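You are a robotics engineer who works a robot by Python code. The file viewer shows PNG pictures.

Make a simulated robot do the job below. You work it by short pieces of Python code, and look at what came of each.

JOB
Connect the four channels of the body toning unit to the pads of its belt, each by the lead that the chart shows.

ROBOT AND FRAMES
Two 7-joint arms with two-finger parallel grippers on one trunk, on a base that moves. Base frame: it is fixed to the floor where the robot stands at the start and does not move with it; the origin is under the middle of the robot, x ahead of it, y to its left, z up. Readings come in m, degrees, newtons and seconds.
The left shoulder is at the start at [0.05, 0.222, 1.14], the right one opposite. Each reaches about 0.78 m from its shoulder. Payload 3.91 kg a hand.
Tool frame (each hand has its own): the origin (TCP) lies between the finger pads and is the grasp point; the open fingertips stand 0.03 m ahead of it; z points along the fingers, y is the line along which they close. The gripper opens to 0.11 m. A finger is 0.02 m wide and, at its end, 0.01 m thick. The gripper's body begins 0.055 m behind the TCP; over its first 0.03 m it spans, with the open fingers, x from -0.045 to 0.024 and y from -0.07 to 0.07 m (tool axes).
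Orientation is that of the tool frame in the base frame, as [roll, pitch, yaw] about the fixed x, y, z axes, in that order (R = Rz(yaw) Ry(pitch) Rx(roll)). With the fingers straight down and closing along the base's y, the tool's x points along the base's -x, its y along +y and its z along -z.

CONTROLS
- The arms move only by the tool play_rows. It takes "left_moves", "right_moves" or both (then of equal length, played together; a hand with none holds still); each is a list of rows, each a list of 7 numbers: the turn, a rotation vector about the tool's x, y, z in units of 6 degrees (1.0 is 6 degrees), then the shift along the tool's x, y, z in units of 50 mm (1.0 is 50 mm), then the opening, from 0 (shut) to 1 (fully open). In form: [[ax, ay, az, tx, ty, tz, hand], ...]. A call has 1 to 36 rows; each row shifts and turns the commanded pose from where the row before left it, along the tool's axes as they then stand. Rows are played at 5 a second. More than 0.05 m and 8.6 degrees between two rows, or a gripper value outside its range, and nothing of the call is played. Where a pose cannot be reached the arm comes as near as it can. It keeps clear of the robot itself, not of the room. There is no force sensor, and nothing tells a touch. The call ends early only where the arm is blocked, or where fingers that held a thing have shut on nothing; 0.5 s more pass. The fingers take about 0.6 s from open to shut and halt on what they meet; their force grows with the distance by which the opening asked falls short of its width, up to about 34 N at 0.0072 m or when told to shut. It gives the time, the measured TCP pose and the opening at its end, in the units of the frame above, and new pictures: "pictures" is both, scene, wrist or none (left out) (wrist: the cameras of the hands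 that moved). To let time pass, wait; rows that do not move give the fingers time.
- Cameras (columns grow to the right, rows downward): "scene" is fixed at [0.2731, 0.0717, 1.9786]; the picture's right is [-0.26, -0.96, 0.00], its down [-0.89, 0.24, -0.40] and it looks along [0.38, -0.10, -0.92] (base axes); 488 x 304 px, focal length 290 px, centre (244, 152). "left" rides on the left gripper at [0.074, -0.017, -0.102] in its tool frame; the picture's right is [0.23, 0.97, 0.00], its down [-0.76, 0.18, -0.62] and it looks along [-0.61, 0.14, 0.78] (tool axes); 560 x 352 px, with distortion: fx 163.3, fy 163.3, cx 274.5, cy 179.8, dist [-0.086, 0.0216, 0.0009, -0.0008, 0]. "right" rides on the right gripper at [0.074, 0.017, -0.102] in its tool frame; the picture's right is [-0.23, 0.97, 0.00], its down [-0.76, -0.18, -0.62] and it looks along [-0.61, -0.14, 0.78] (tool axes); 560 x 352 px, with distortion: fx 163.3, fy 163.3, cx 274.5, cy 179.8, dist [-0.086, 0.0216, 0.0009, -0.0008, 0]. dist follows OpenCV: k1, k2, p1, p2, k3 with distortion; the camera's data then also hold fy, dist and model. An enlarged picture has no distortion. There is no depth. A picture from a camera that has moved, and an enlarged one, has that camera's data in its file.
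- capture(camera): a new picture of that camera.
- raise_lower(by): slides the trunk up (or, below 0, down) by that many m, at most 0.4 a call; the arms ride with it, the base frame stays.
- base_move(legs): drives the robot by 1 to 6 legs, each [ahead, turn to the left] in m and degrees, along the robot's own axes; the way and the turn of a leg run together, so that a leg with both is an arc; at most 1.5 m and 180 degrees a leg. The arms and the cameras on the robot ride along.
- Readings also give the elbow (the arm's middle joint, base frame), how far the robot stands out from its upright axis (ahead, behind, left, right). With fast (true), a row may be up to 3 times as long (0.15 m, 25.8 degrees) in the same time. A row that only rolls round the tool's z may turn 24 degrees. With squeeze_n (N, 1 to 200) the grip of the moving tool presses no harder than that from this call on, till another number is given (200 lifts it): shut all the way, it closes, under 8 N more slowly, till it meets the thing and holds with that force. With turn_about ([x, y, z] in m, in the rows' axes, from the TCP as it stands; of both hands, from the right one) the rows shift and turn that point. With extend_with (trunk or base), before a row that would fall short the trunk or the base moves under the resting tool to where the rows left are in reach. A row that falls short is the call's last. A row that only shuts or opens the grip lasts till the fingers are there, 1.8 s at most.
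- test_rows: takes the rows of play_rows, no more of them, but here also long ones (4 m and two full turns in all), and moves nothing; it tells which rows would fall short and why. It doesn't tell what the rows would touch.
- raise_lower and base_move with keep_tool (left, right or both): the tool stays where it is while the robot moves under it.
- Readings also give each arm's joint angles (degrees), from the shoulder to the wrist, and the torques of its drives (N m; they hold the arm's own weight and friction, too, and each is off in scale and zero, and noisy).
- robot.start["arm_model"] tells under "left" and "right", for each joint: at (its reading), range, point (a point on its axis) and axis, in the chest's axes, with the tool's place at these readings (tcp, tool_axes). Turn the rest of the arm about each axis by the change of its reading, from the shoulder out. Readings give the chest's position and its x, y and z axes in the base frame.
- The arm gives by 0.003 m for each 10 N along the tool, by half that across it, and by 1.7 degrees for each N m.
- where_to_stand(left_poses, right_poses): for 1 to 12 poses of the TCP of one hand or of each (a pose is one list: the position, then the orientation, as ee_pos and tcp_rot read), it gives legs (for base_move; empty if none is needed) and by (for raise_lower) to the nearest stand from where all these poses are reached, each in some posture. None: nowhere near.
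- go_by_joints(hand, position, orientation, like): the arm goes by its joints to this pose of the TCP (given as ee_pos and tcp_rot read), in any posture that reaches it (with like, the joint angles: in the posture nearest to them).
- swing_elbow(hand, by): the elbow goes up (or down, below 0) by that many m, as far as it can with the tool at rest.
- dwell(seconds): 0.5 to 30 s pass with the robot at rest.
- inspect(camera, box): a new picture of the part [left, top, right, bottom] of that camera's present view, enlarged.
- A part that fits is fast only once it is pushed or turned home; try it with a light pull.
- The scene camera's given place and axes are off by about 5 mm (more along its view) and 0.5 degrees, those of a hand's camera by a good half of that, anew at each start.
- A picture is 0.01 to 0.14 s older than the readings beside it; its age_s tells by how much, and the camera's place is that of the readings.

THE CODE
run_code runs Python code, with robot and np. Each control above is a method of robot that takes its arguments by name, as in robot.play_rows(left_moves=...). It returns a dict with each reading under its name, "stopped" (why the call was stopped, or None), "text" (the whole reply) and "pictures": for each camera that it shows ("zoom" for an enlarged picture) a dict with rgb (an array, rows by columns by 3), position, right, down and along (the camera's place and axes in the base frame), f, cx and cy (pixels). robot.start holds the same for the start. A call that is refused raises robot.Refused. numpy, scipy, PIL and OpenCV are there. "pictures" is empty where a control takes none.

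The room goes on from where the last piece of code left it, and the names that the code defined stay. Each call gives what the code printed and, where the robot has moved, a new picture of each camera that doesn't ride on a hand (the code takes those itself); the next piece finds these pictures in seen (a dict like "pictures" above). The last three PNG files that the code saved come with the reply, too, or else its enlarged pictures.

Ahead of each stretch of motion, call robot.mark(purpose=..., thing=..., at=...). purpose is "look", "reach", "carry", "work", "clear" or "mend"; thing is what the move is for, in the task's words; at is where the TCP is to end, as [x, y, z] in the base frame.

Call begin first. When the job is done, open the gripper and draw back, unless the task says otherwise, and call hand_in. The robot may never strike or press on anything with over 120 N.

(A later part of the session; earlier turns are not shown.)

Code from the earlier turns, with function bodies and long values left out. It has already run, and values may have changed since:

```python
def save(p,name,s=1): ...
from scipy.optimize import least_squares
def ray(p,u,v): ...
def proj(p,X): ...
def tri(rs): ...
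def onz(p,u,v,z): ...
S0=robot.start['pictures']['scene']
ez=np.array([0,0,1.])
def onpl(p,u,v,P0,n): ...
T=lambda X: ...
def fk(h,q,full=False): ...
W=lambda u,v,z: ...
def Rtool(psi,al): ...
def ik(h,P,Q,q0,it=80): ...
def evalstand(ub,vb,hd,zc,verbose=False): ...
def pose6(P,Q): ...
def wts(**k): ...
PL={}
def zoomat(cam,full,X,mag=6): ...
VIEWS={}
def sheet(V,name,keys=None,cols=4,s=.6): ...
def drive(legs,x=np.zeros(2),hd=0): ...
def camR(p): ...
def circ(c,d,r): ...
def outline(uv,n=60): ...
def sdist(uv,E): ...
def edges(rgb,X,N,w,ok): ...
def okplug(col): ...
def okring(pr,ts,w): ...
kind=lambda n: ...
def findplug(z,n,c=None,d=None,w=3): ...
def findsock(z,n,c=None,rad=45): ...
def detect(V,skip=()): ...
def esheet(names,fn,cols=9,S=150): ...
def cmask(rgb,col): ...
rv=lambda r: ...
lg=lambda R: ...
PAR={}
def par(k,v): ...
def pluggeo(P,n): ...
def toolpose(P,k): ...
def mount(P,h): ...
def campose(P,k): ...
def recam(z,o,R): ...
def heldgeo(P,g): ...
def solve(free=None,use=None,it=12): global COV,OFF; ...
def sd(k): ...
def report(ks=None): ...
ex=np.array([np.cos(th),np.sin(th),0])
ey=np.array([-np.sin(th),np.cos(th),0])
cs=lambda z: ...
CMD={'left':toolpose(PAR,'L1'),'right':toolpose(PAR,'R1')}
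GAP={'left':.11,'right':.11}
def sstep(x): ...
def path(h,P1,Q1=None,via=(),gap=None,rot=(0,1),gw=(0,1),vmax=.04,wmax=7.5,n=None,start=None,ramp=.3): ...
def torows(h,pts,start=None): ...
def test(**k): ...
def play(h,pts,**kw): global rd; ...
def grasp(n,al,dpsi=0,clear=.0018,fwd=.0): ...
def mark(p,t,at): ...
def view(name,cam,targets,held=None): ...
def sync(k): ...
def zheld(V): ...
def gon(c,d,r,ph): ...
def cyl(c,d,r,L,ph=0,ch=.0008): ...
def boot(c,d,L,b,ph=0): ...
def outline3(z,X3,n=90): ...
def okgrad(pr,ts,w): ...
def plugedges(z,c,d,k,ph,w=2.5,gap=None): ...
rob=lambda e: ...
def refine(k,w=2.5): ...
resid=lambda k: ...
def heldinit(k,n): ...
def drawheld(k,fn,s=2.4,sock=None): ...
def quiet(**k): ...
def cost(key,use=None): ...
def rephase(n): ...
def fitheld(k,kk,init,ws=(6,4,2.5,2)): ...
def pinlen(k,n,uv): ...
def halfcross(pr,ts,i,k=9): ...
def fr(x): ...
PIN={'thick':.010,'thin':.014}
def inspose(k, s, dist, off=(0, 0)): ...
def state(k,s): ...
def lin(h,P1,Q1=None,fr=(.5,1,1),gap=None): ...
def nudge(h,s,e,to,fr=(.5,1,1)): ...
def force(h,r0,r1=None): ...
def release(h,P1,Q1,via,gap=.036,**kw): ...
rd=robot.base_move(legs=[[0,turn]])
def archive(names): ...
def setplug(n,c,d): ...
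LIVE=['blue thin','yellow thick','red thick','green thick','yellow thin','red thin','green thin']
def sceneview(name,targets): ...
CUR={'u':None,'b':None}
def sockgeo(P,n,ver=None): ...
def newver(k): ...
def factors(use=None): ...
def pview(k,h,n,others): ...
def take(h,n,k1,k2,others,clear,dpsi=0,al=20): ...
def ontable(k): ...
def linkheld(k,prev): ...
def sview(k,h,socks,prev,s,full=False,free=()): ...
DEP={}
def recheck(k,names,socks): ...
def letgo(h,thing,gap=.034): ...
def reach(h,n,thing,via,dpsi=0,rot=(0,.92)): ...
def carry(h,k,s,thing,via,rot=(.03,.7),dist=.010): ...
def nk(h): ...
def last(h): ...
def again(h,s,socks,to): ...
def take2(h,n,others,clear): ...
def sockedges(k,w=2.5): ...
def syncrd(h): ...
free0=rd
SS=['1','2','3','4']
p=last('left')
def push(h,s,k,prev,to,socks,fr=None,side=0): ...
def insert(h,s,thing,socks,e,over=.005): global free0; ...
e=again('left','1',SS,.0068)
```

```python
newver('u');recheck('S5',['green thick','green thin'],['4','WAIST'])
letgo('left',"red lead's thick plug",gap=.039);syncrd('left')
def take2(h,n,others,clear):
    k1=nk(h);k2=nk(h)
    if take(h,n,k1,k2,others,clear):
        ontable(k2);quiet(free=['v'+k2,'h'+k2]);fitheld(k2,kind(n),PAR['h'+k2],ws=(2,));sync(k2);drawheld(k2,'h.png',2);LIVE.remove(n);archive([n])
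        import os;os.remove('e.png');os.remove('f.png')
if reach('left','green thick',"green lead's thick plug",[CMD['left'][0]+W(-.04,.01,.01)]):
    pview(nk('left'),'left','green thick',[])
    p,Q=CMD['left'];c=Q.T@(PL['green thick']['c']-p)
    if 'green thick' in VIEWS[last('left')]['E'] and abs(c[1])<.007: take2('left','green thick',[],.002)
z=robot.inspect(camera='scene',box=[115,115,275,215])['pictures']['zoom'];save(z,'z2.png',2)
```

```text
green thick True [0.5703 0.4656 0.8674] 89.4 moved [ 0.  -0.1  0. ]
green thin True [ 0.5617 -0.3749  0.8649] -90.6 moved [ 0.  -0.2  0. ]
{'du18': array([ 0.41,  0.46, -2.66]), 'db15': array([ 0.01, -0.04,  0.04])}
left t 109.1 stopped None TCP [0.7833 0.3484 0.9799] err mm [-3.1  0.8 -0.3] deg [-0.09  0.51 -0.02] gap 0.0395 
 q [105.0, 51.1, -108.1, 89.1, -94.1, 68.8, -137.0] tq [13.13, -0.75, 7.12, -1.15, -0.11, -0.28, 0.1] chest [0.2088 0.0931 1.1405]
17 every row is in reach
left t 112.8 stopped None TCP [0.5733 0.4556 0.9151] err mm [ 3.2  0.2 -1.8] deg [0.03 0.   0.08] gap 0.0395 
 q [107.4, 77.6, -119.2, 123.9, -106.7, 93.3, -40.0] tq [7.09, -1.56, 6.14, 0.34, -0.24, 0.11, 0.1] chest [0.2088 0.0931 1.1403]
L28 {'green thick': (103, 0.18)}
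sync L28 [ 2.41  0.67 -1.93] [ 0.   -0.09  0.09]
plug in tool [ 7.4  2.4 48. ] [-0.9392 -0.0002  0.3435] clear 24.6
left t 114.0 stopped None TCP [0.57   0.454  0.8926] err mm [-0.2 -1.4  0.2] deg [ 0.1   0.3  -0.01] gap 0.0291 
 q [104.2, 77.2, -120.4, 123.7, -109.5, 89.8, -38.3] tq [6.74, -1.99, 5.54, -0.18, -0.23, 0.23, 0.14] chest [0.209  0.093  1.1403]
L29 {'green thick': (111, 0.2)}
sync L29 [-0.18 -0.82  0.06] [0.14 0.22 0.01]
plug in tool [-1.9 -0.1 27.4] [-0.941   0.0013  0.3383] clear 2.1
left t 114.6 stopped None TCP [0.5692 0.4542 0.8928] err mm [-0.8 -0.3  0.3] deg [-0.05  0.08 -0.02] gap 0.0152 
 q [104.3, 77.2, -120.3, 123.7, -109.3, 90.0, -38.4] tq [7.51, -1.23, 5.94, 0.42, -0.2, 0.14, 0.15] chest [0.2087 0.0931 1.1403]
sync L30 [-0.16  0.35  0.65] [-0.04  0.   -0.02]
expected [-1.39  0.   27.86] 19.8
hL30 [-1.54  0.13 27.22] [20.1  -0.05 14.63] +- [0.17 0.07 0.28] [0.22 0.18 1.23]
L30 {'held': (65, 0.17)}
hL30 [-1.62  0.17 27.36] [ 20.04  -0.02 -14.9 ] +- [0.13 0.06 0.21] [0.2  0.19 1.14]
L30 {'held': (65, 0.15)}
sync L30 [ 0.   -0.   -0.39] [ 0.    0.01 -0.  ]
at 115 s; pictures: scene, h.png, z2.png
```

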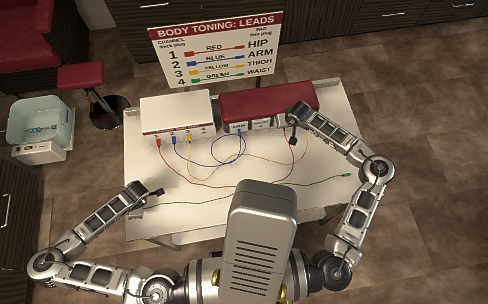

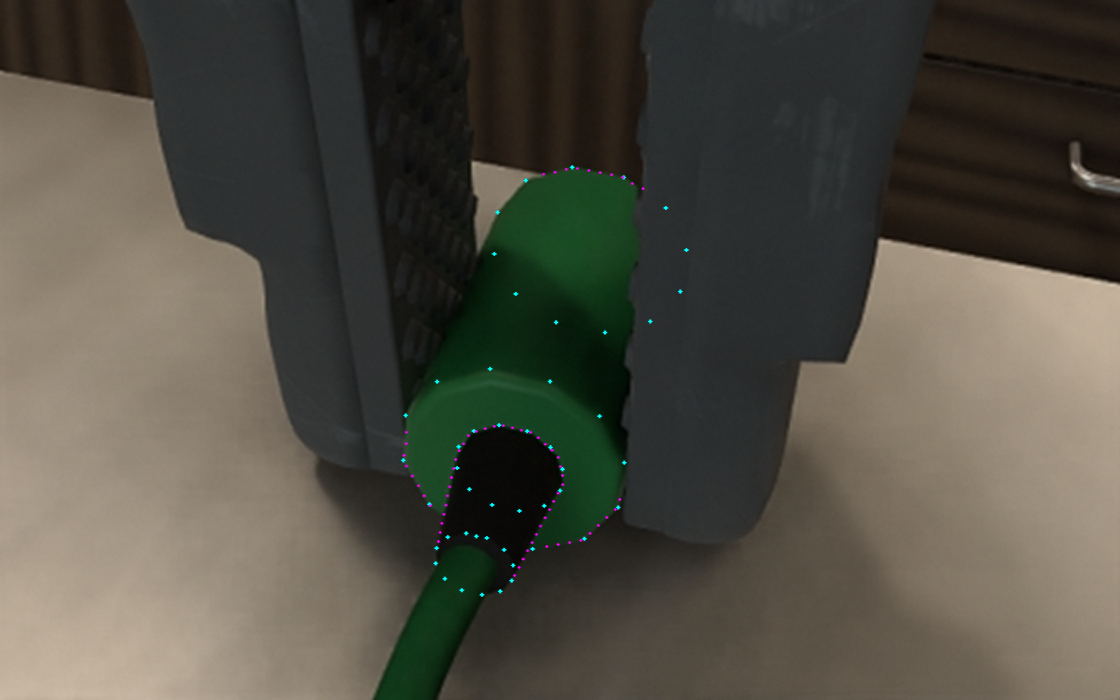

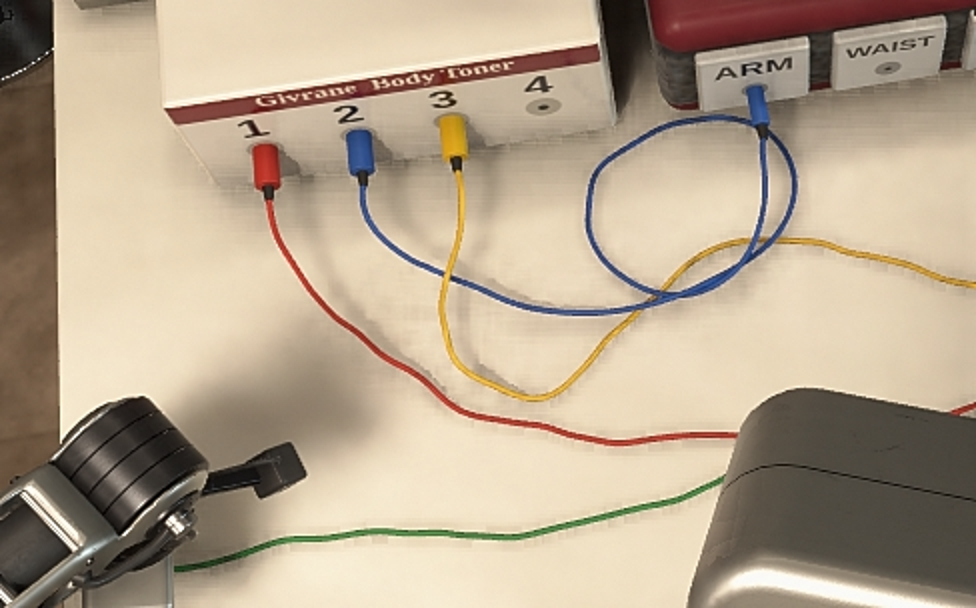

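```python
SS=['1','2','3','4','ARM','WAIST']
p=last('left')
if carry('left',p,'4',"green lead's thick plug to channel 4",[W(.66,.38,1.0),W(.70,.17,.99)],rot=(.03,.7)):
    e=sview(nk('left'),'left',SS,p,'4',True)
    esheet([last('left')],'e.png',cols=7,S=190)
```

```text
24 every row is in reach
[(0.57, 0.465, 0.868), (0.587, 0.447, 0.913), (0.62, 0.403, 0.938), (0.647, 0.356, 0.948), (0.672, 0.305, 0.95), (0.7, 0.244, 0.945), (0.741, 0.179, 0.925), (0.789, 0.162, 0.906)]
left t 119.6 stopped None TCP [0.7803 0.1634 0.9348] err mm [-2.2  1.7  0.7] deg [ 0.12 -0.06 -0.21] gap 0.0152 
 q [98.9, 24.1, -108.3, 82.5, -98.5, 67.3, -114.2] tq [15.47, 0.17, 6.77, -1.14, -0.21, -0.19, 0.11] chest [0.2085 0.0937 1.1391]
hL31 [-1.61  0.17 27.35] [ 19.86   0.25 -14.85] +- [0.05 0.05 0.07] [0.16 0.18 1.08]
L31 {'held': (66, 0.18)}
cost 3312.9 iters 1
L31 {'held': (66, 0.18), 'WAIST': (70, 0.22), '1': (38, 0.1), '2': (49, 0.14), '3': (13, 0.19), '4': (19, 0.14), 'ARM': (52, 0.19)}
sync L31 [-1.23  1.01  1.19] [ 0.14 -0.13 -0.24]
L31 pin tip from socket (in,left,up) mm [-11.19   1.13   1.34] yaw,pitch [0.45 0.31] shoulder gap 21.19
at 120 s; pictures: scene, h.png, f.png, e.png
```

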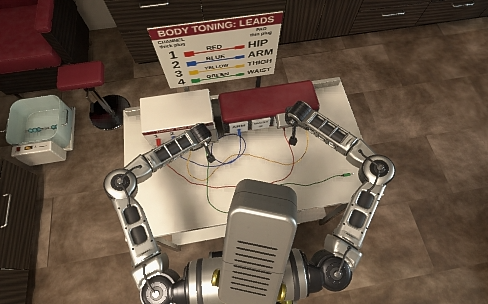

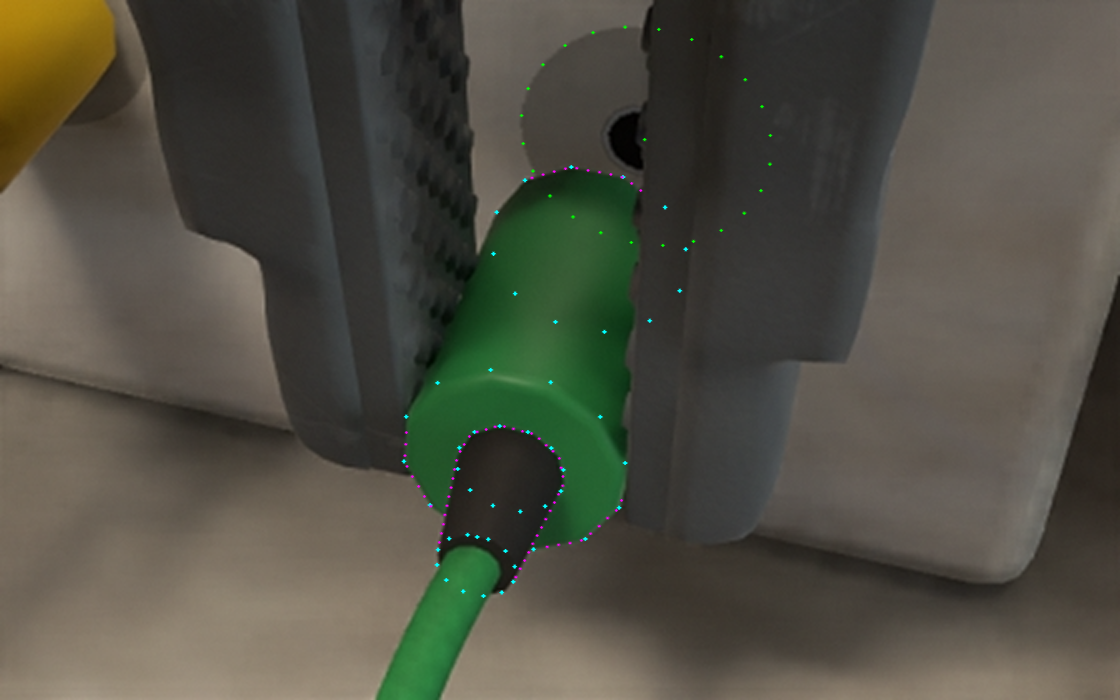

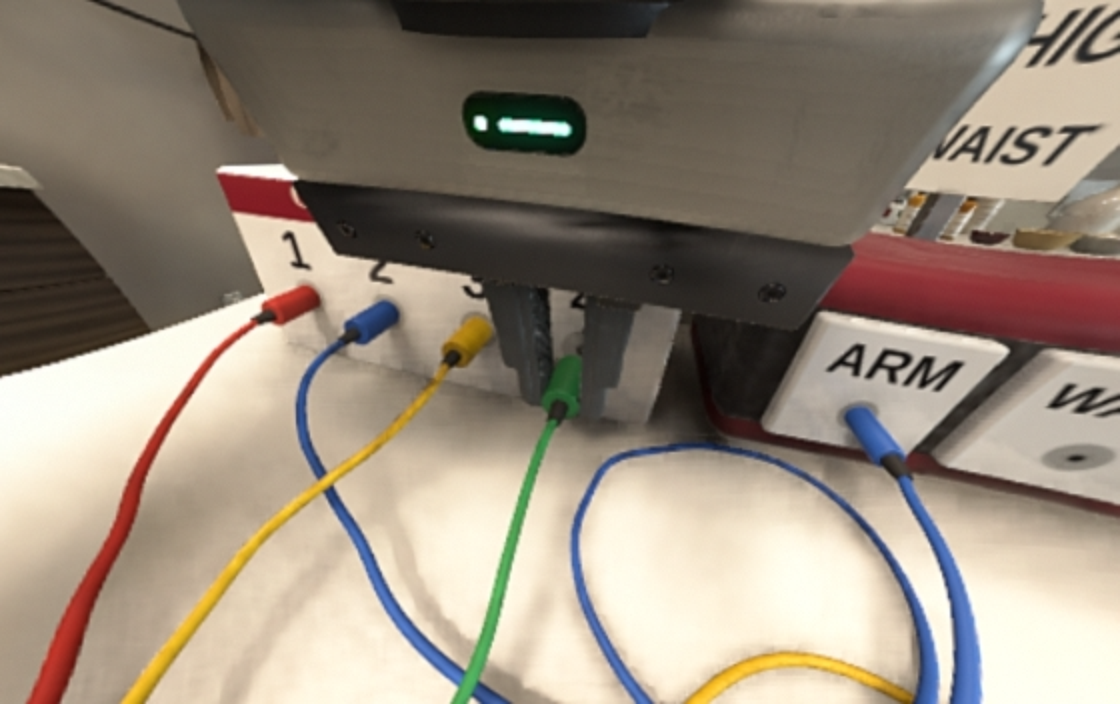

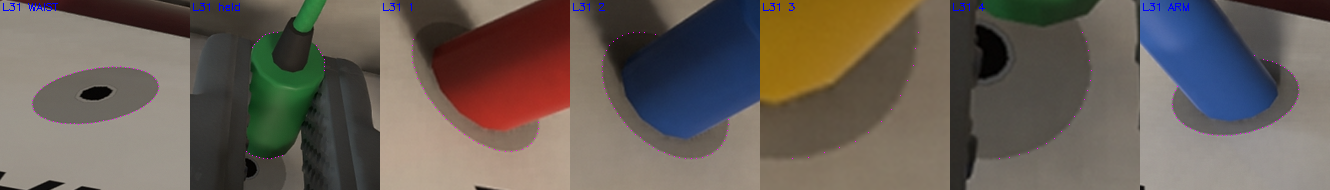

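```python
e=insert('left','4',"green lead's thick plug into channel 4",SS,e,over=.0047)
if e[0]>.0097 and force('left',free0)[0]>9: e=again('left','4',SS,.006)
```

```text
left t 120.7 stopped None TCP [0.7905 0.1611 0.9344] err mm [ 0.  -0.7  0.1] deg [-0.02  0.07  0.03] gap 0.0152 
 q [98.4, 23.0, -108.0, 79.6, -98.0, 67.1, -116.0] tq [15.28, 0.86, 6.69, -1.33, -0.21, -0.26, 0.11] chest [0.2084 0.0937 1.1391]
hL32 [-1.6   0.2  27.36] [ 19.97   0.33 -14.36] +- [0.05 0.05 0.07] [0.16 0.18 1.15]
L32 {'held': (65, 0.18)}
L32 {'held': (65, 0.18), '1': (38, 0.17), '2': (50, 0.18), '3': (17, 0.22), '4': (14, 0.27), 'ARM': (51, 0.47), 'WAIST': (57, 0.2)}
sync L32 [-0.29 -0.64  0.72] [-0.02  0.03  0.  ]
L32 pin tip from socket (in,left,up) mm [-2.3  -0.29  0.99] yaw,pitch [0.53 0.18] shoulder gap 12.3
left t 122.3 stopped None TCP [0.8019 0.1605 0.9343] err mm [-5.3 -0.7 -0.1] deg [-0.4   0.55  0.31] gap 0.0152 
 q [97.4, 21.0, -107.4, 74.3, -96.4, 67.5, -120.0] tq [17.02, 0.68, 7.16, -4.31, -1.56, -1.71, 0.04] chest [0.2079 0.0936 1.1382]
F [10.6 -2.3 -2. ] commanded depth 0.014700000000000001
hL33 [-1.57  0.16 27.36] [20.04  0.21 14.49] +- [0.05 0.06 0.07] [0.17 0.19 1.3 ]
L33 {'held': (64, 0.21)}
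L33 {'held': (64, 0.21), '1': (44, 0.15), '2': (49, 0.13), '3': (31, 0.2), '4': (12, 0.36), 'ARM': (51, 0.22)}
sync L33 [-4.05 -0.2   0.13] [-0.36  0.59  0.3 ]
L33 pin tip from socket (in,left,up) mm [10.   -0.02  0.08] yaw,pitch [ 0.19 -0.47] shoulder gap -0.0
body shift [ 0.66  0.14 -1.67]
left t 123.1 stopped None TCP [0.8014 0.1606 0.9338] err mm [ 6.9 -0.5 -0.7] deg [ 0.1  -0.94 -0.18] gap 0.0152 
 q [97.7, 21.7, -107.7, 76.1, -97.8, 66.9, -118.2] tq [15.04, -0.75, 6.57, 0.84, 0.7, -0.05, 0.13] chest [0.2093 0.0946 1.139 ]
F [-5.  -1.3  0.3] commanded depth 0.006
hL34 [-1.59  0.18 27.35] [ 19.95   0.21 -14.71] +- [0.05 0.06 0.07] [0.17 0.2  1.22]
L34 {'held': (64, 0.22)}
L34 {'held': (64, 0.22), '1': (44, 0.11), '2': (49, 0.17), '3': (31, 0.24), '4': (12, 0.18), 'ARM': (52, 0.22)}
sync L34 [ 8.01  0.12 -0.44] [ 0.09 -1.01 -0.17]
L34 pin tip from socket (in,left,up) mm [ 9.78 -0.04  0.31] yaw,pitch [0.25 0.63] shoulder gap 0.22
body shift [ 0.54  0.33 -0.31]
at 123 s; pictures: scene, h.png, f.png
```

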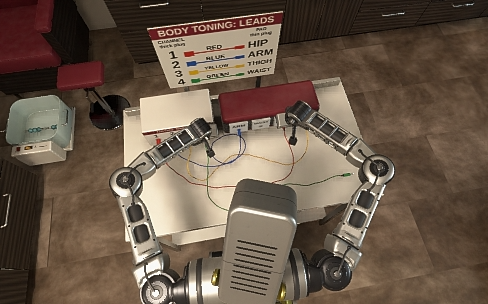

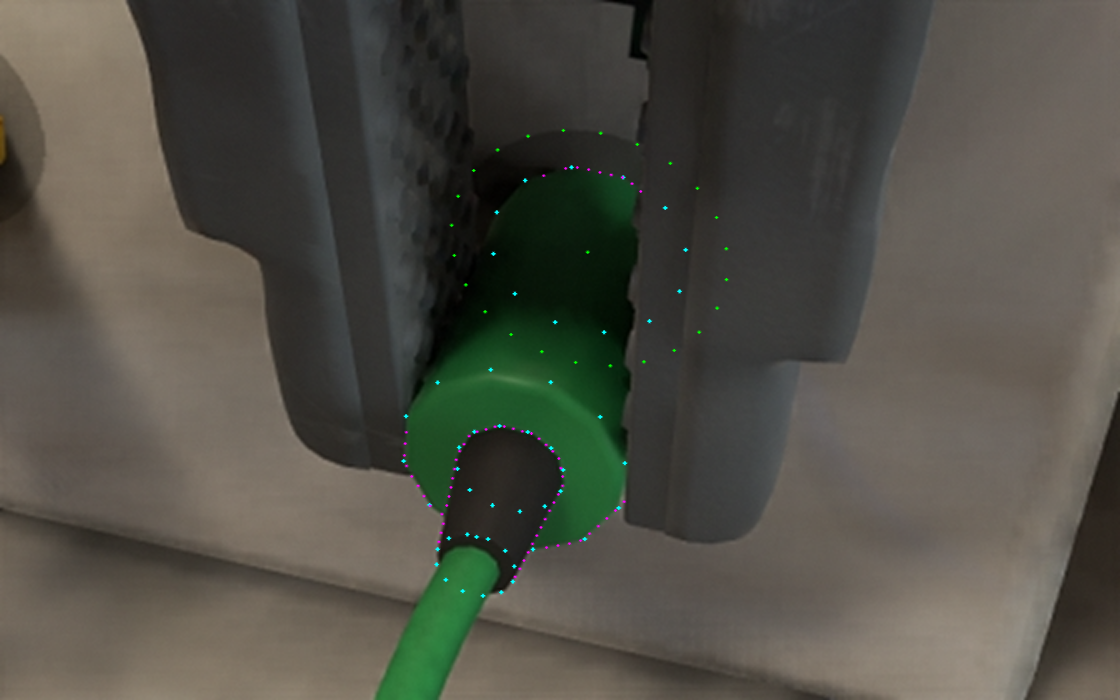

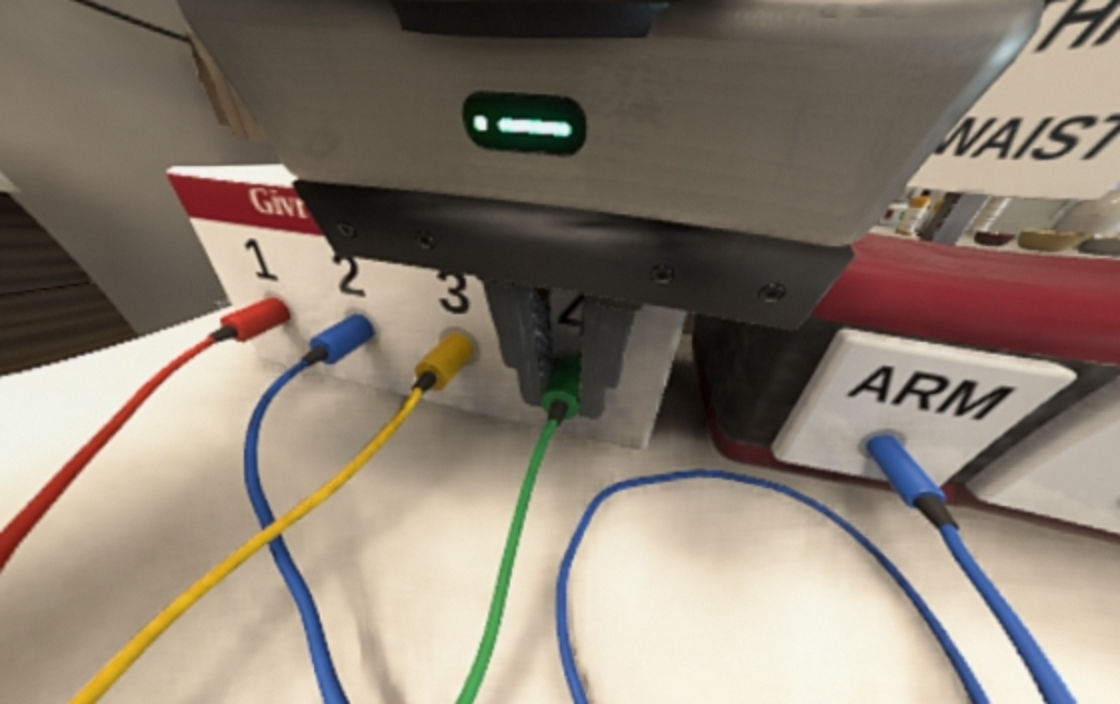

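```python
def finish(h,P1,thing):
    P0,Q0=CMD[h];GAP[h]=.04
    pts=[(P0,Q0,.04)]+path(h,P1,Q0,via=[P0-Q0[:,2]*.06,P0-Q0[:,2]*.11-ex*.02],gap=.11,gw=(.35,.95))
    r=robot.test_rows(**{h+'_moves':torows(h,pts)})['text'];print(len(pts),r)
    if not r.startswith('every'): return False
    mark("clear",thing,P1);return play(h,pts)
if finish('left',W(.58,.33,1.07),"green lead's thick plug"):
    syncrd('right');recheck('S6',['green thin'],['WAIST'])
    if reach('right','green thin',"green lead's thin plug",[CMD['right'][0]+W(-.04,-.01,.02)]):
        pview(nk('right'),'right','green thin',[])
        p,Q=CMD['right'];c=Q.T@(PL['green thin']['c']-p)
        if 'green thin' in VIEWS[last('right')]['E'] and abs(c[1])<.007: take2('right','green thin',[],.001)
z=robot.inspect(camera='scene',box=[180,100,340,200])['pictures']['zoom'];save(z,'z2.png',2)
```

```text
14 every row is in reach
left t 126.7 stopped None TCP [0.5786 0.3304 1.0713] err mm [-1.4  0.4  1.3] deg [0.21 0.78 0.28] gap 0.109 
 q [123.5, 72.8, -99.5, 134.2, -85.3, 90.8, -115.5] tq [7.12, -2.85, 5.5, -2.36, -0.24, -0.18, 0.1] chest [0.2074 0.0934 1.1398]
green thin True [ 0.5619 -0.3751  0.8649] -90.8 moved [ 0.2 -0.2  0. ]
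{'du20': array([ 0.54,  0.33, -0.31]), 'db15': array([ 0.04, -0.04,  0.34])}
18 every row is in reach
right t 130.6 stopped None TCP [ 0.5584 -0.3618  0.9192] err mm [-3.6  3.1  2.3] deg [-0.26 -0.1   0.11] gap 0.0344 
 q [108.8, 76.8, -119.6, 112.4, -107.6, 88.7, -56.6] tq [7.6, -2.53, 5.7, 0.01, -0.48, 0.07, 0.03] chest [0.2074 0.0935 1.1396]
R30 {'green thin': (114, 0.33)}
sync R30 [-3.2   2.59  1.29] [-0.21 -0.2   0.12]
plug in tool [ 6.5  3.  54.5] [-0.9385  0.0014  0.3453] clear 27.8
right t 131.5 stopped None TCP [ 0.5642 -0.3657  0.8908] err mm [ 2.2 -0.8 -0.6] deg [ 0.32 -0.1   0.05] gap 0.0259 
 q [104.9, 74.8, -120.7, 109.4, -108.9, 84.4, -56.0] tq [6.73, -2.29, 4.94, 0.14, -0.33, -0.25, 0.05] chest [0.2073 0.0936 1.1396]
Traceback (most recent call last):
  File "code67", line 6, in take2
    if take(h,n,k1,k2,others,clear):
       ~~~~^^^^^^^^^^^^^^^^^^^^^^^^
  File "code40", line 5, in take
    pview(k1,h,n,others);p,Q=CMD[h];c=Q.T@(PL[n]['c']-p);dz=(p+Q@[.01,0,.03])[2]-PAR['zt'][0]-clear
    ~~~~~^^^^^^^^^^^^^^^
  File "code39", line 15, in pview
    resid(k);sync(k);p,Q=CMD[h]
    ~~~~~^^^
  File "code24", line 68, in <lambda>
    resid=lambda k:print(k,{n:(len(e),round(float(np.median(np.abs(e))),2)) for n,e in VIEWS[k]['res'].items()})
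                                                                                       ~~~~~~~~^^^^^^^
KeyError: 'res'
at 132 s; pictures: scene, f.png, e.png
```

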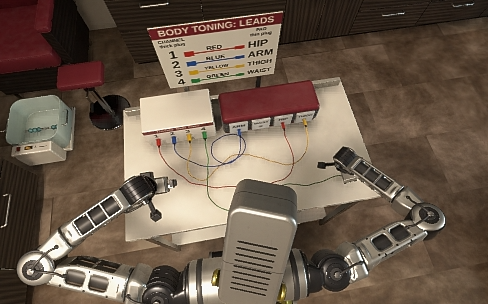

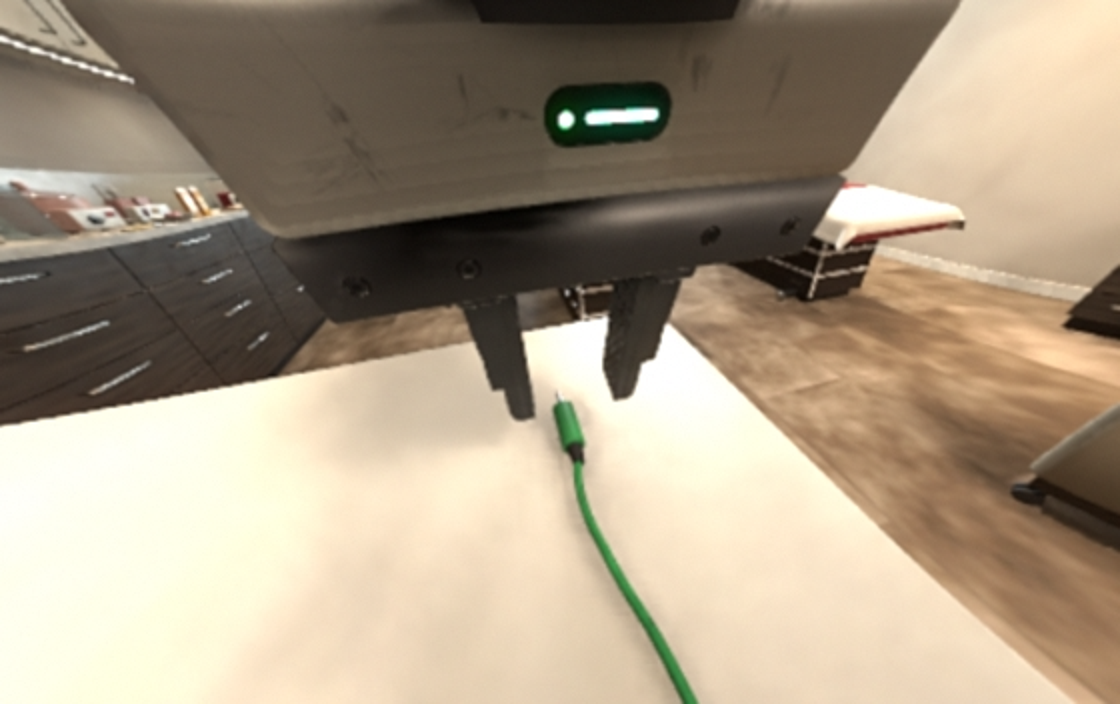

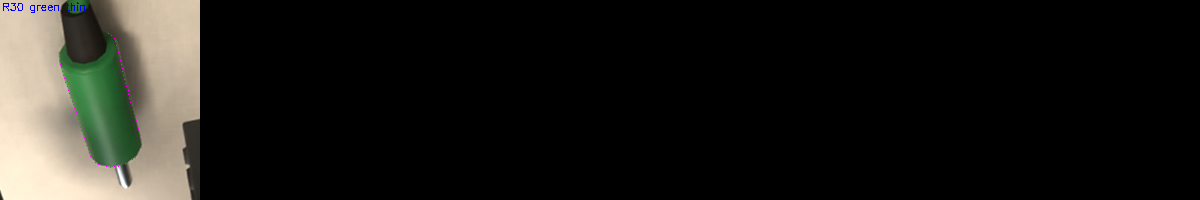

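```python
k='R31';V=VIEWS[k];n='green thin';V['E'][n]=None
for w in (8,4,2): refine(k,w);quiet(free=['v'+k],use=[k])
resid(k);sync(k);p,Q=CMD['right'];c=Q.T@(PL[n]['c']-p)
print('plug in tool',c*1000,Q.T@PL[n]['d'],'clear',(p+Q@[.01,0,.03])[2]-PAR['zt'][0])
save(V['z'][n]['rgb'][::-1,::-1].copy(),'z.png',2);esheet([k],'e.png',cols=1,S=300)
```

```text
R31 {'green thin': (111, 0.2)}
sync R31 [ 2.27 -0.99 -0.37] [ 0.36 -0.1   0.03]
plug in tool [ 0.2641 -2.1081 27.8119] [-0.9391  0.0027  0.3436] clear 0.0006285209724881113
at 132 s; pictures: z.png, e.png
```

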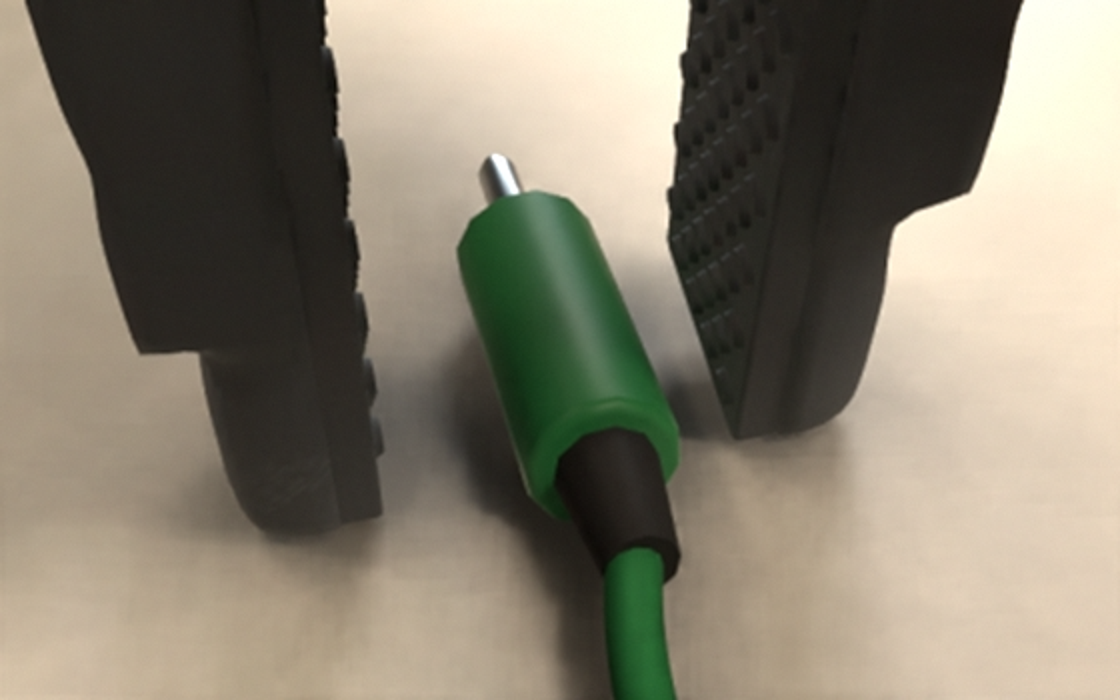

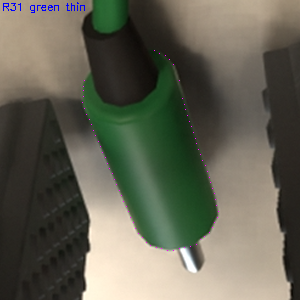

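```python
play('right',[(p+Q[:,1]*c[1]*.7+ez*.0003,Q,0.)])
k2=last('right');V=view(k2,'right',[]);zheld(V);quiet(free=['v'+k2],use=[k2])
i0=heldinit(k2,n);fitheld(k2,'thin',i0,ws=(8,6,4,2.5,2))
ontable(k2);quiet(free=['v'+k2,'h'+k2]);fitheld(k2,'thin',PAR['h'+k2],ws=(2,));sync(k2);drawheld(k2,'h.png',2);archive([n])
```

```text
right t 132.2 stopped None TCP [ 0.5626 -0.3648  0.891 ] err mm [-0.2  1.  -0.4] deg [-0.24 -0.    0.02] gap 0.0103 
 q [104.9, 75.2, -120.7, 110.0, -109.3, 84.3, -55.7] tq [7.09, -0.95, 4.76, 0.86, -0.13, 0.36, 0.03] chest [0.2074 0.0936 1.1396]
hR32 [ 0.07  0.39 27.86] [20.06  0.48 14.44] +- [0.26 0.08 0.43] [0.27 0.21 1.68]
R32 {'held': (59, 0.23)}
hR32 [ 0.01  0.41 27.95] [19.96  0.63 12.92] +- [0.13 0.08 0.22] [0.2  0.25 1.54]
R32 {'held': (58, 0.23)}
sync R32 [-0.3   0.88 -0.16] [-0.28 -0.05  0.01]
at 132 s; pictures: scene, h.png
```

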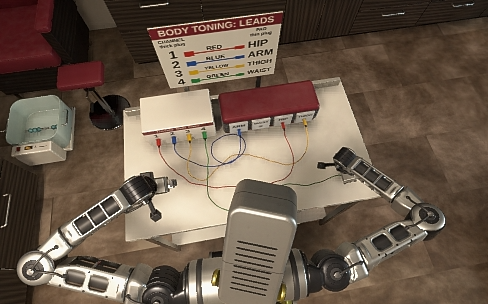

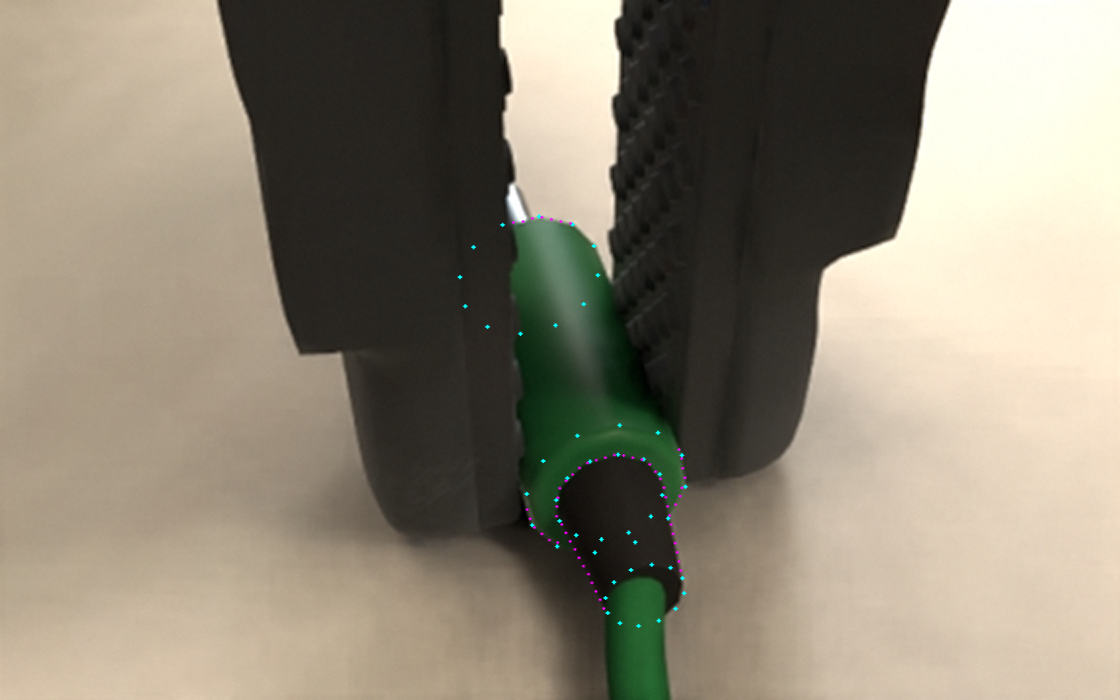

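```python
SS=['ARM','WAIST','HIP','THIGH']
p=last('right')
if carry('right',p,'WAIST',"green lead's thin plug to the WAIST pad",[W(.65,-.30,1.0),W(.69,-.08,.995)],rot=(.03,.7)):
    e=sview(nk('right'),'right',SS,p,'WAIST',True)
    esheet([last('right')],'e.png',cols=5,S=220)
```

```text
24 every row is in reach
[(0.562, -0.375, 0.867), (0.579, -0.359, 0.912), (0.611, -0.316, 0.938), (0.638, -0.269, 0.948), (0.662, -0.219, 0.951), (0.689, -0.157, 0.947), (0.727, -0.091, 0.927), (0.774, -0.073, 0.908)]
right t 137.2 stopped None TCP [ 0.769  -0.0729  0.9355] err mm [ 1.1 -0.1  0.1] deg [-0.36  0.16  0.38] gap 0.0102 
 q [99.3, 27.7, -109.1, 82.9, -96.0, 63.9, -125.0] tq [14.21, -0.09, 6.19, -0.65, -0.44, -0.24, 0.1] chest [0.2074 0.0935 1.14  ]
hR33 [ 0.08  0.35 27.98] [20.13 -0.26 -9.78] +- [0.05 0.08 0.07] [0.22 0.26 1.88]
R33 {'held': (59, 0.3)}
cost 3632.9 iters 4
R33 {'held': (59, 0.29), 'ARM': (52, 0.19), 'WAIST': (18, 0.28), 'HIP': (51, 0.21), 'THIGH': (50, 0.12)}
sync R33 [ 0.89 -0.24 -0.5 ] [-0.42  0.08  0.26]
R33 pin tip from socket (in,left,up) mm [-9.24 -0.56 -0.64] yaw,pitch [-0.98 -0.26] shoulder gap 23.24
at 137 s; pictures: scene, h.png, f.png, e.png
```

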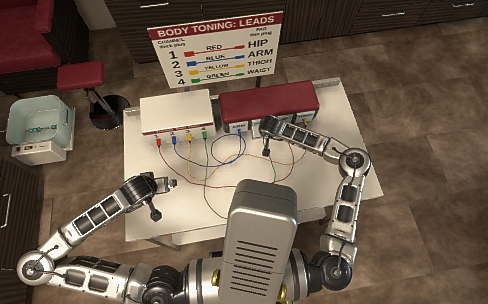

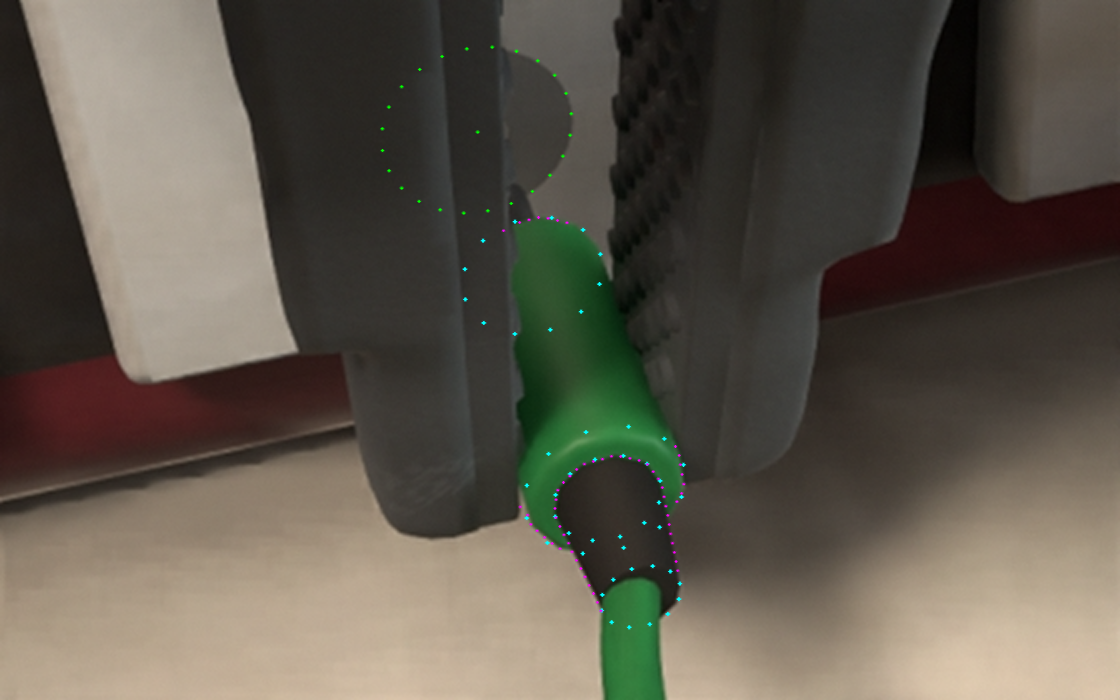

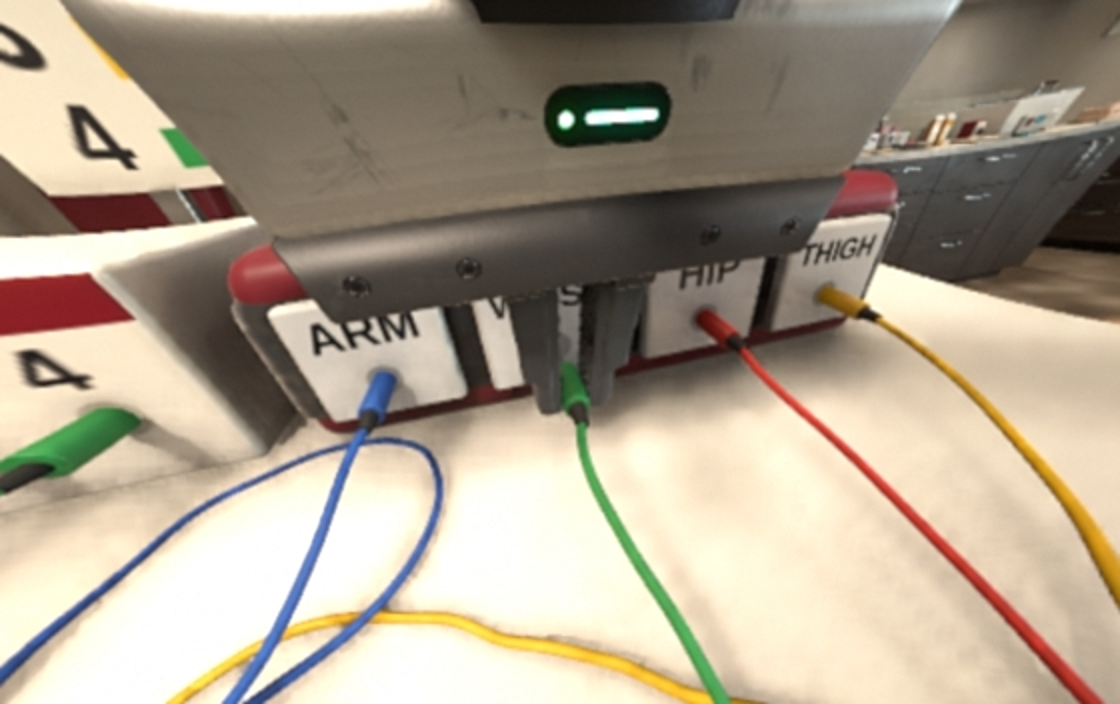

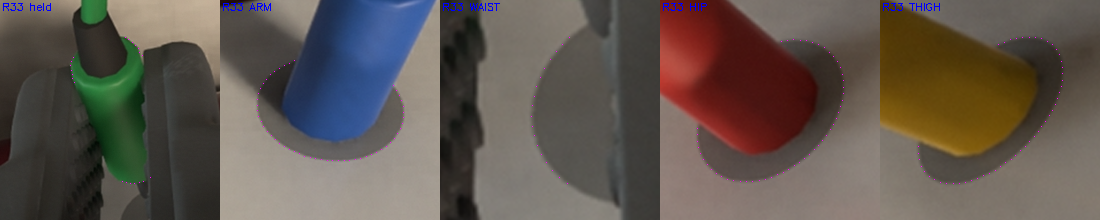

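```python
p=last('right');mark("work","green lead's thin plug into the WAIST pad",inspose(p,'WAIST',-.014)[0])
P1,Q1=inspose(p,'WAIST',.002,off=(e[1]*.25,e[2]*.25))
play('right',lin('right',P1,Q1,fr=(.4,.8,1)));e=sview(nk('right'),'right',SS,p,'WAIST')
e=insert('right','WAIST',"green lead's thin plug into the WAIST pad",SS,e,over=.005)
if e[0]>.0137 and force('right',free0)[0]>9: e=again('right','WAIST',SS,.0112)
```

```text
right t 138.3 stopped None TCP [ 0.7758 -0.0736  0.9367] err mm [-0.2 -0.5  1.5] deg [ 0.13 -0.15  0.08] gap 0.0102 
 q [99.2, 26.9, -109.0, 81.3, -96.1, 63.9, -126.6] tq [14.18, -0.05, 6.15, -1.1, -0.41, -0.21, 0.11] chest [0.2073 0.0934 1.14  ]
hR34 [ 0.13  0.34 28.1 ] [20.09 -0.25 12.72] +- [0.05 0.07 0.07] [0.18 0.26 1.58]
R34 {'held': (58, 0.3)}
R34 {'held': (58, 0.3), 'ARM': (51, 0.22), 'WAIST': (18, 0.33), 'HIP': (51, 0.21), 'THIGH': (45, 0.13)}
sync R34 [-0.85  0.09  0.63] [ 0.14 -0.15  0.13]
R34 pin tip from socket (in,left,up) mm [-2.78 -0.22  0.6 ] yaw,pitch [-0.16  0.2 ] shoulder gap 16.78
right t 140.4 stopped None TCP [ 0.7908 -0.0729  0.9365] err mm [-6.1 -0.1  1. ] deg [-0.02  0.69 -0.06] gap 0.0102 
 q [97.8, 24.0, -108.0, 74.3, -93.8, 64.4, -131.2] tq [16.83, 1.05, 7.05, -3.69, -1.73, -1.81, 0.0] chest [0.2073 0.0933 1.1399]
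F [10.9  0.9 -0.7] commanded depth 0.019
hR35 [ 0.17  0.36 28.12] [20.38 -0.2  12.8 ] +- [0.05 0.07 0.07] [0.18 0.25 1.53]
R35 {'held': (57, 0.26)}
R35 {'held': (57, 0.26), 'ARM': (52, 0.22), 'WAIST': (6, 0.13), 'HIP': (51, 0.18), 'THIGH': (49, 0.16)}
sync R35 [-4.86  0.65  0.14] [-0.01  0.72 -0.09]
R35 pin tip from socket (in,left,up) mm [13.99  0.   -0.3 ] yaw,pitch [-0.06 -0.8 ] shoulder gap 0.01
body shift [-0.1   0.62  0.83]
right t 141.5 stopped None TCP [ 0.7903 -0.0732  0.936 ] err mm [ 6.1 -1.   0.4] deg [-0.21 -0.82  0.03] gap 0.0102 
 q [98.1, 24.9, -108.2, 76.2, -95.0, 63.6, -130.0] tq [15.04, 1.4, 5.9, 0.17, -0.1, 0.46, 0.1] chest [0.2079 0.0938 1.139 ]
F [-4.5 -1.3  2.5] commanded depth 0.0112
hR36 [ 0.14  0.35 28.11] [20.24 -0.23 11.72] +- [0.05 0.06 0.07] [0.19 0.22 1.53]
R36 {'held': (55, 0.24)}
R36 {'held': (55, 0.24), 'ARM': (51, 0.21), 'WAIST': (6, 0.23), 'HIP': (51, 0.16), 'THIGH': (49, 0.16)}
sync R36 [ 6.5  -0.69 -0.48] [-0.2  -0.85 -0.03]
R36 pin tip from socket (in,left,up) mm [14.04 -0.02 -0.13] yaw,pitch [0.02 0.19] shoulder gap -0.04
body shift [-1.09  0.16  0.66]
at 141 s; pictures: scene, h.png, f.png
```

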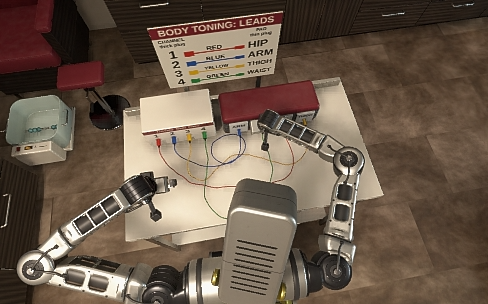

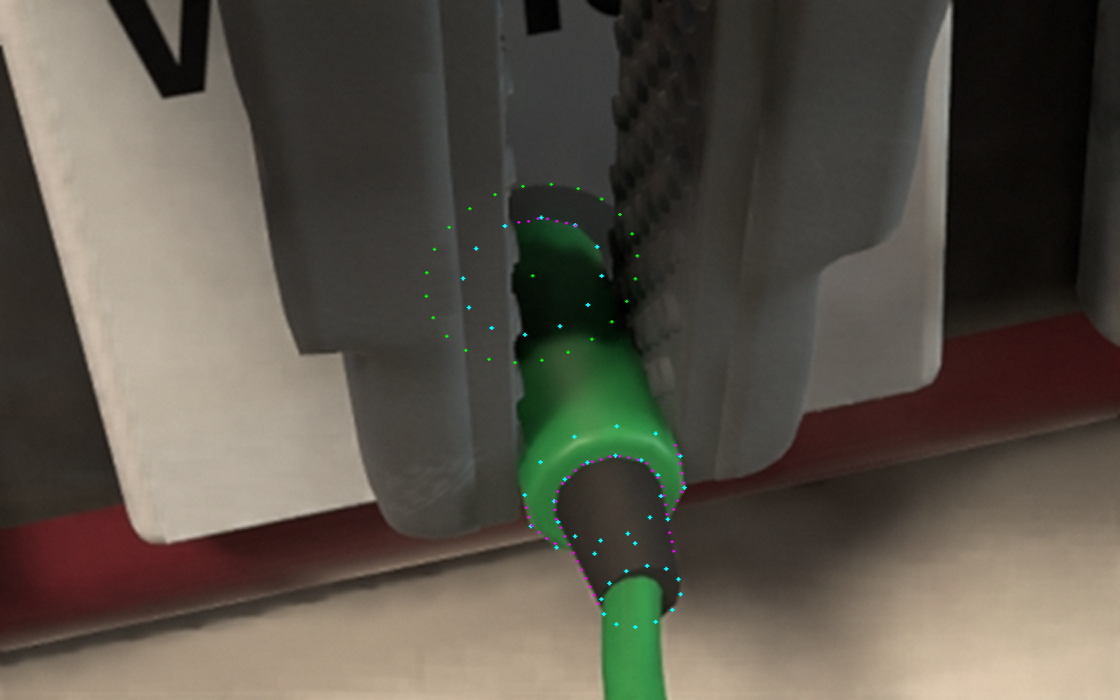

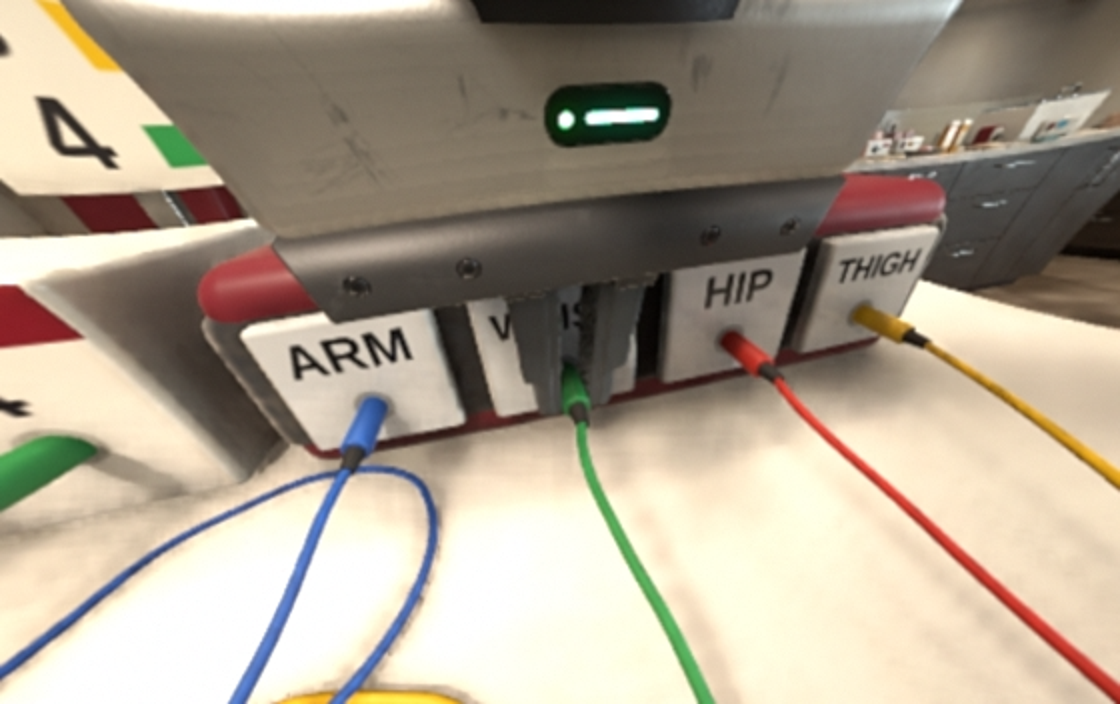

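```python
finish('right',W(.58,-.20,1.07),"green lead's thin plug")
CON={'1':'red thick','2':'blue thick','3':'yellow thick','4':'green thick','ARM':'blue thin','WAIST':'green thin','HIP':'red thin','THIGH':'yellow thin'}
newver('u');newver('b');PAR[CUR['b']]*=0
V=dict(cam='scene',full=S0,z={},E={},ver=dict(CUR));VIEWS['S7']=V;cp=campose(PAR,'S7')
for s in CON:
    S,n,_=sockgeo(PAR,s);kk=kind(CON[s]);z=zoomat('scene',recam(S0,*cp),S-n*.02);V['z'][s]=z;z=recam(z,*cp)
    X,N=outline(proj(z,circ(*sockgeo(PAR,s))),70);m=sdist(proj(z,cyl(S-n*.014,n,*PAR[kk])),X)>2
    E=edges(z['rgb'],X[m],N[m],1.5,okring)
    if len(E)>4: V['E'][s]=E
quiet(free=list(CUR.values()),use=['S7']);resid('S7');print({v:PAR[v]*1000 for v in CUR.values()})
for s in CON:
    S,n,_=sockgeo(PAR,s);kk=kind(CON[s]);z=recam(V['z'][s],*cp)
    E,Eb=plugedges(z,S-n*.014,n,kk,.26,2)
    def f(x):
        d=n+ey*x[1]+ez*x[2];d/=np.linalg.norm(d)
        return np.r_[rob(sdist(proj(z,cyl(S-d*(.014+x[0]),d,*PAR[kk],.26)),E)),x[2]/.01]
    x=least_squares(f,np.zeros(3),x_scale=[.001,.02,.02]).x;print(s,CON[s],'gap mm',round(x[0]*1000,2),'yaw',np.degrees(x[1]).round(1),len(E))
save(robot.inspect(camera='scene',box=[135,105,225,161])['pictures']['zoom'],'a.png',2)
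save(robot.inspect(camera='scene',box=[220,95,330,163])['pictures']['zoom'],'b.png',2)
save(robot.inspect(camera='scene',box=[80,5,440,230])['pictures']['zoom'],'c.png',2.5)
```

```text
13 every row is in reach
right t 144.8 stopped None TCP [ 0.5776 -0.2014  1.0721] err mm [-2.4 -1.4  2.1] deg [ 0.25  0.22 -0.31] gap 0.1082 
 q [124.4, 70.5, -103.8, 126.1, -85.7, 85.9, -129.4] tq [7.51, -3.85, 5.51, -1.61, -0.36, -0.1, 0.09] chest [0.2098 0.0932 1.1388]
S7 {'1': (24, 0.07), '2': (41, 0.06), '3': (21, 0.07), '4': (42, 0.08), 'ARM': (41, 0.09), 'WAIST': (42, 0.05), 'HIP': (25, 0.13), 'THIGH': (23, 0.11)}
{'du23': array([ 0.737 ,  0.1731, -1.8433]), 'db24': array([ 0.0554, -0.0173,  0.4197])}
1 red thick gap mm -0.08 yaw 0.0 77
2 blue thick gap mm 0.09 yaw -0.1 73
3 yellow thick gap mm 0.22 yaw 0.1 64
4 green thick gap mm 0.14 yaw -0.1 74
ARM blue thin gap mm -1.69 yaw -0.4 64
WAIST green thin gap mm -1.68 yaw -0.1 63
HIP red thin gap mm -1.71 yaw -0.7 66
THIGH yellow thin gap mm -1.8 yaw 0.0 70
at 145 s; pictures: scene, a.png, b.png, c.png
```

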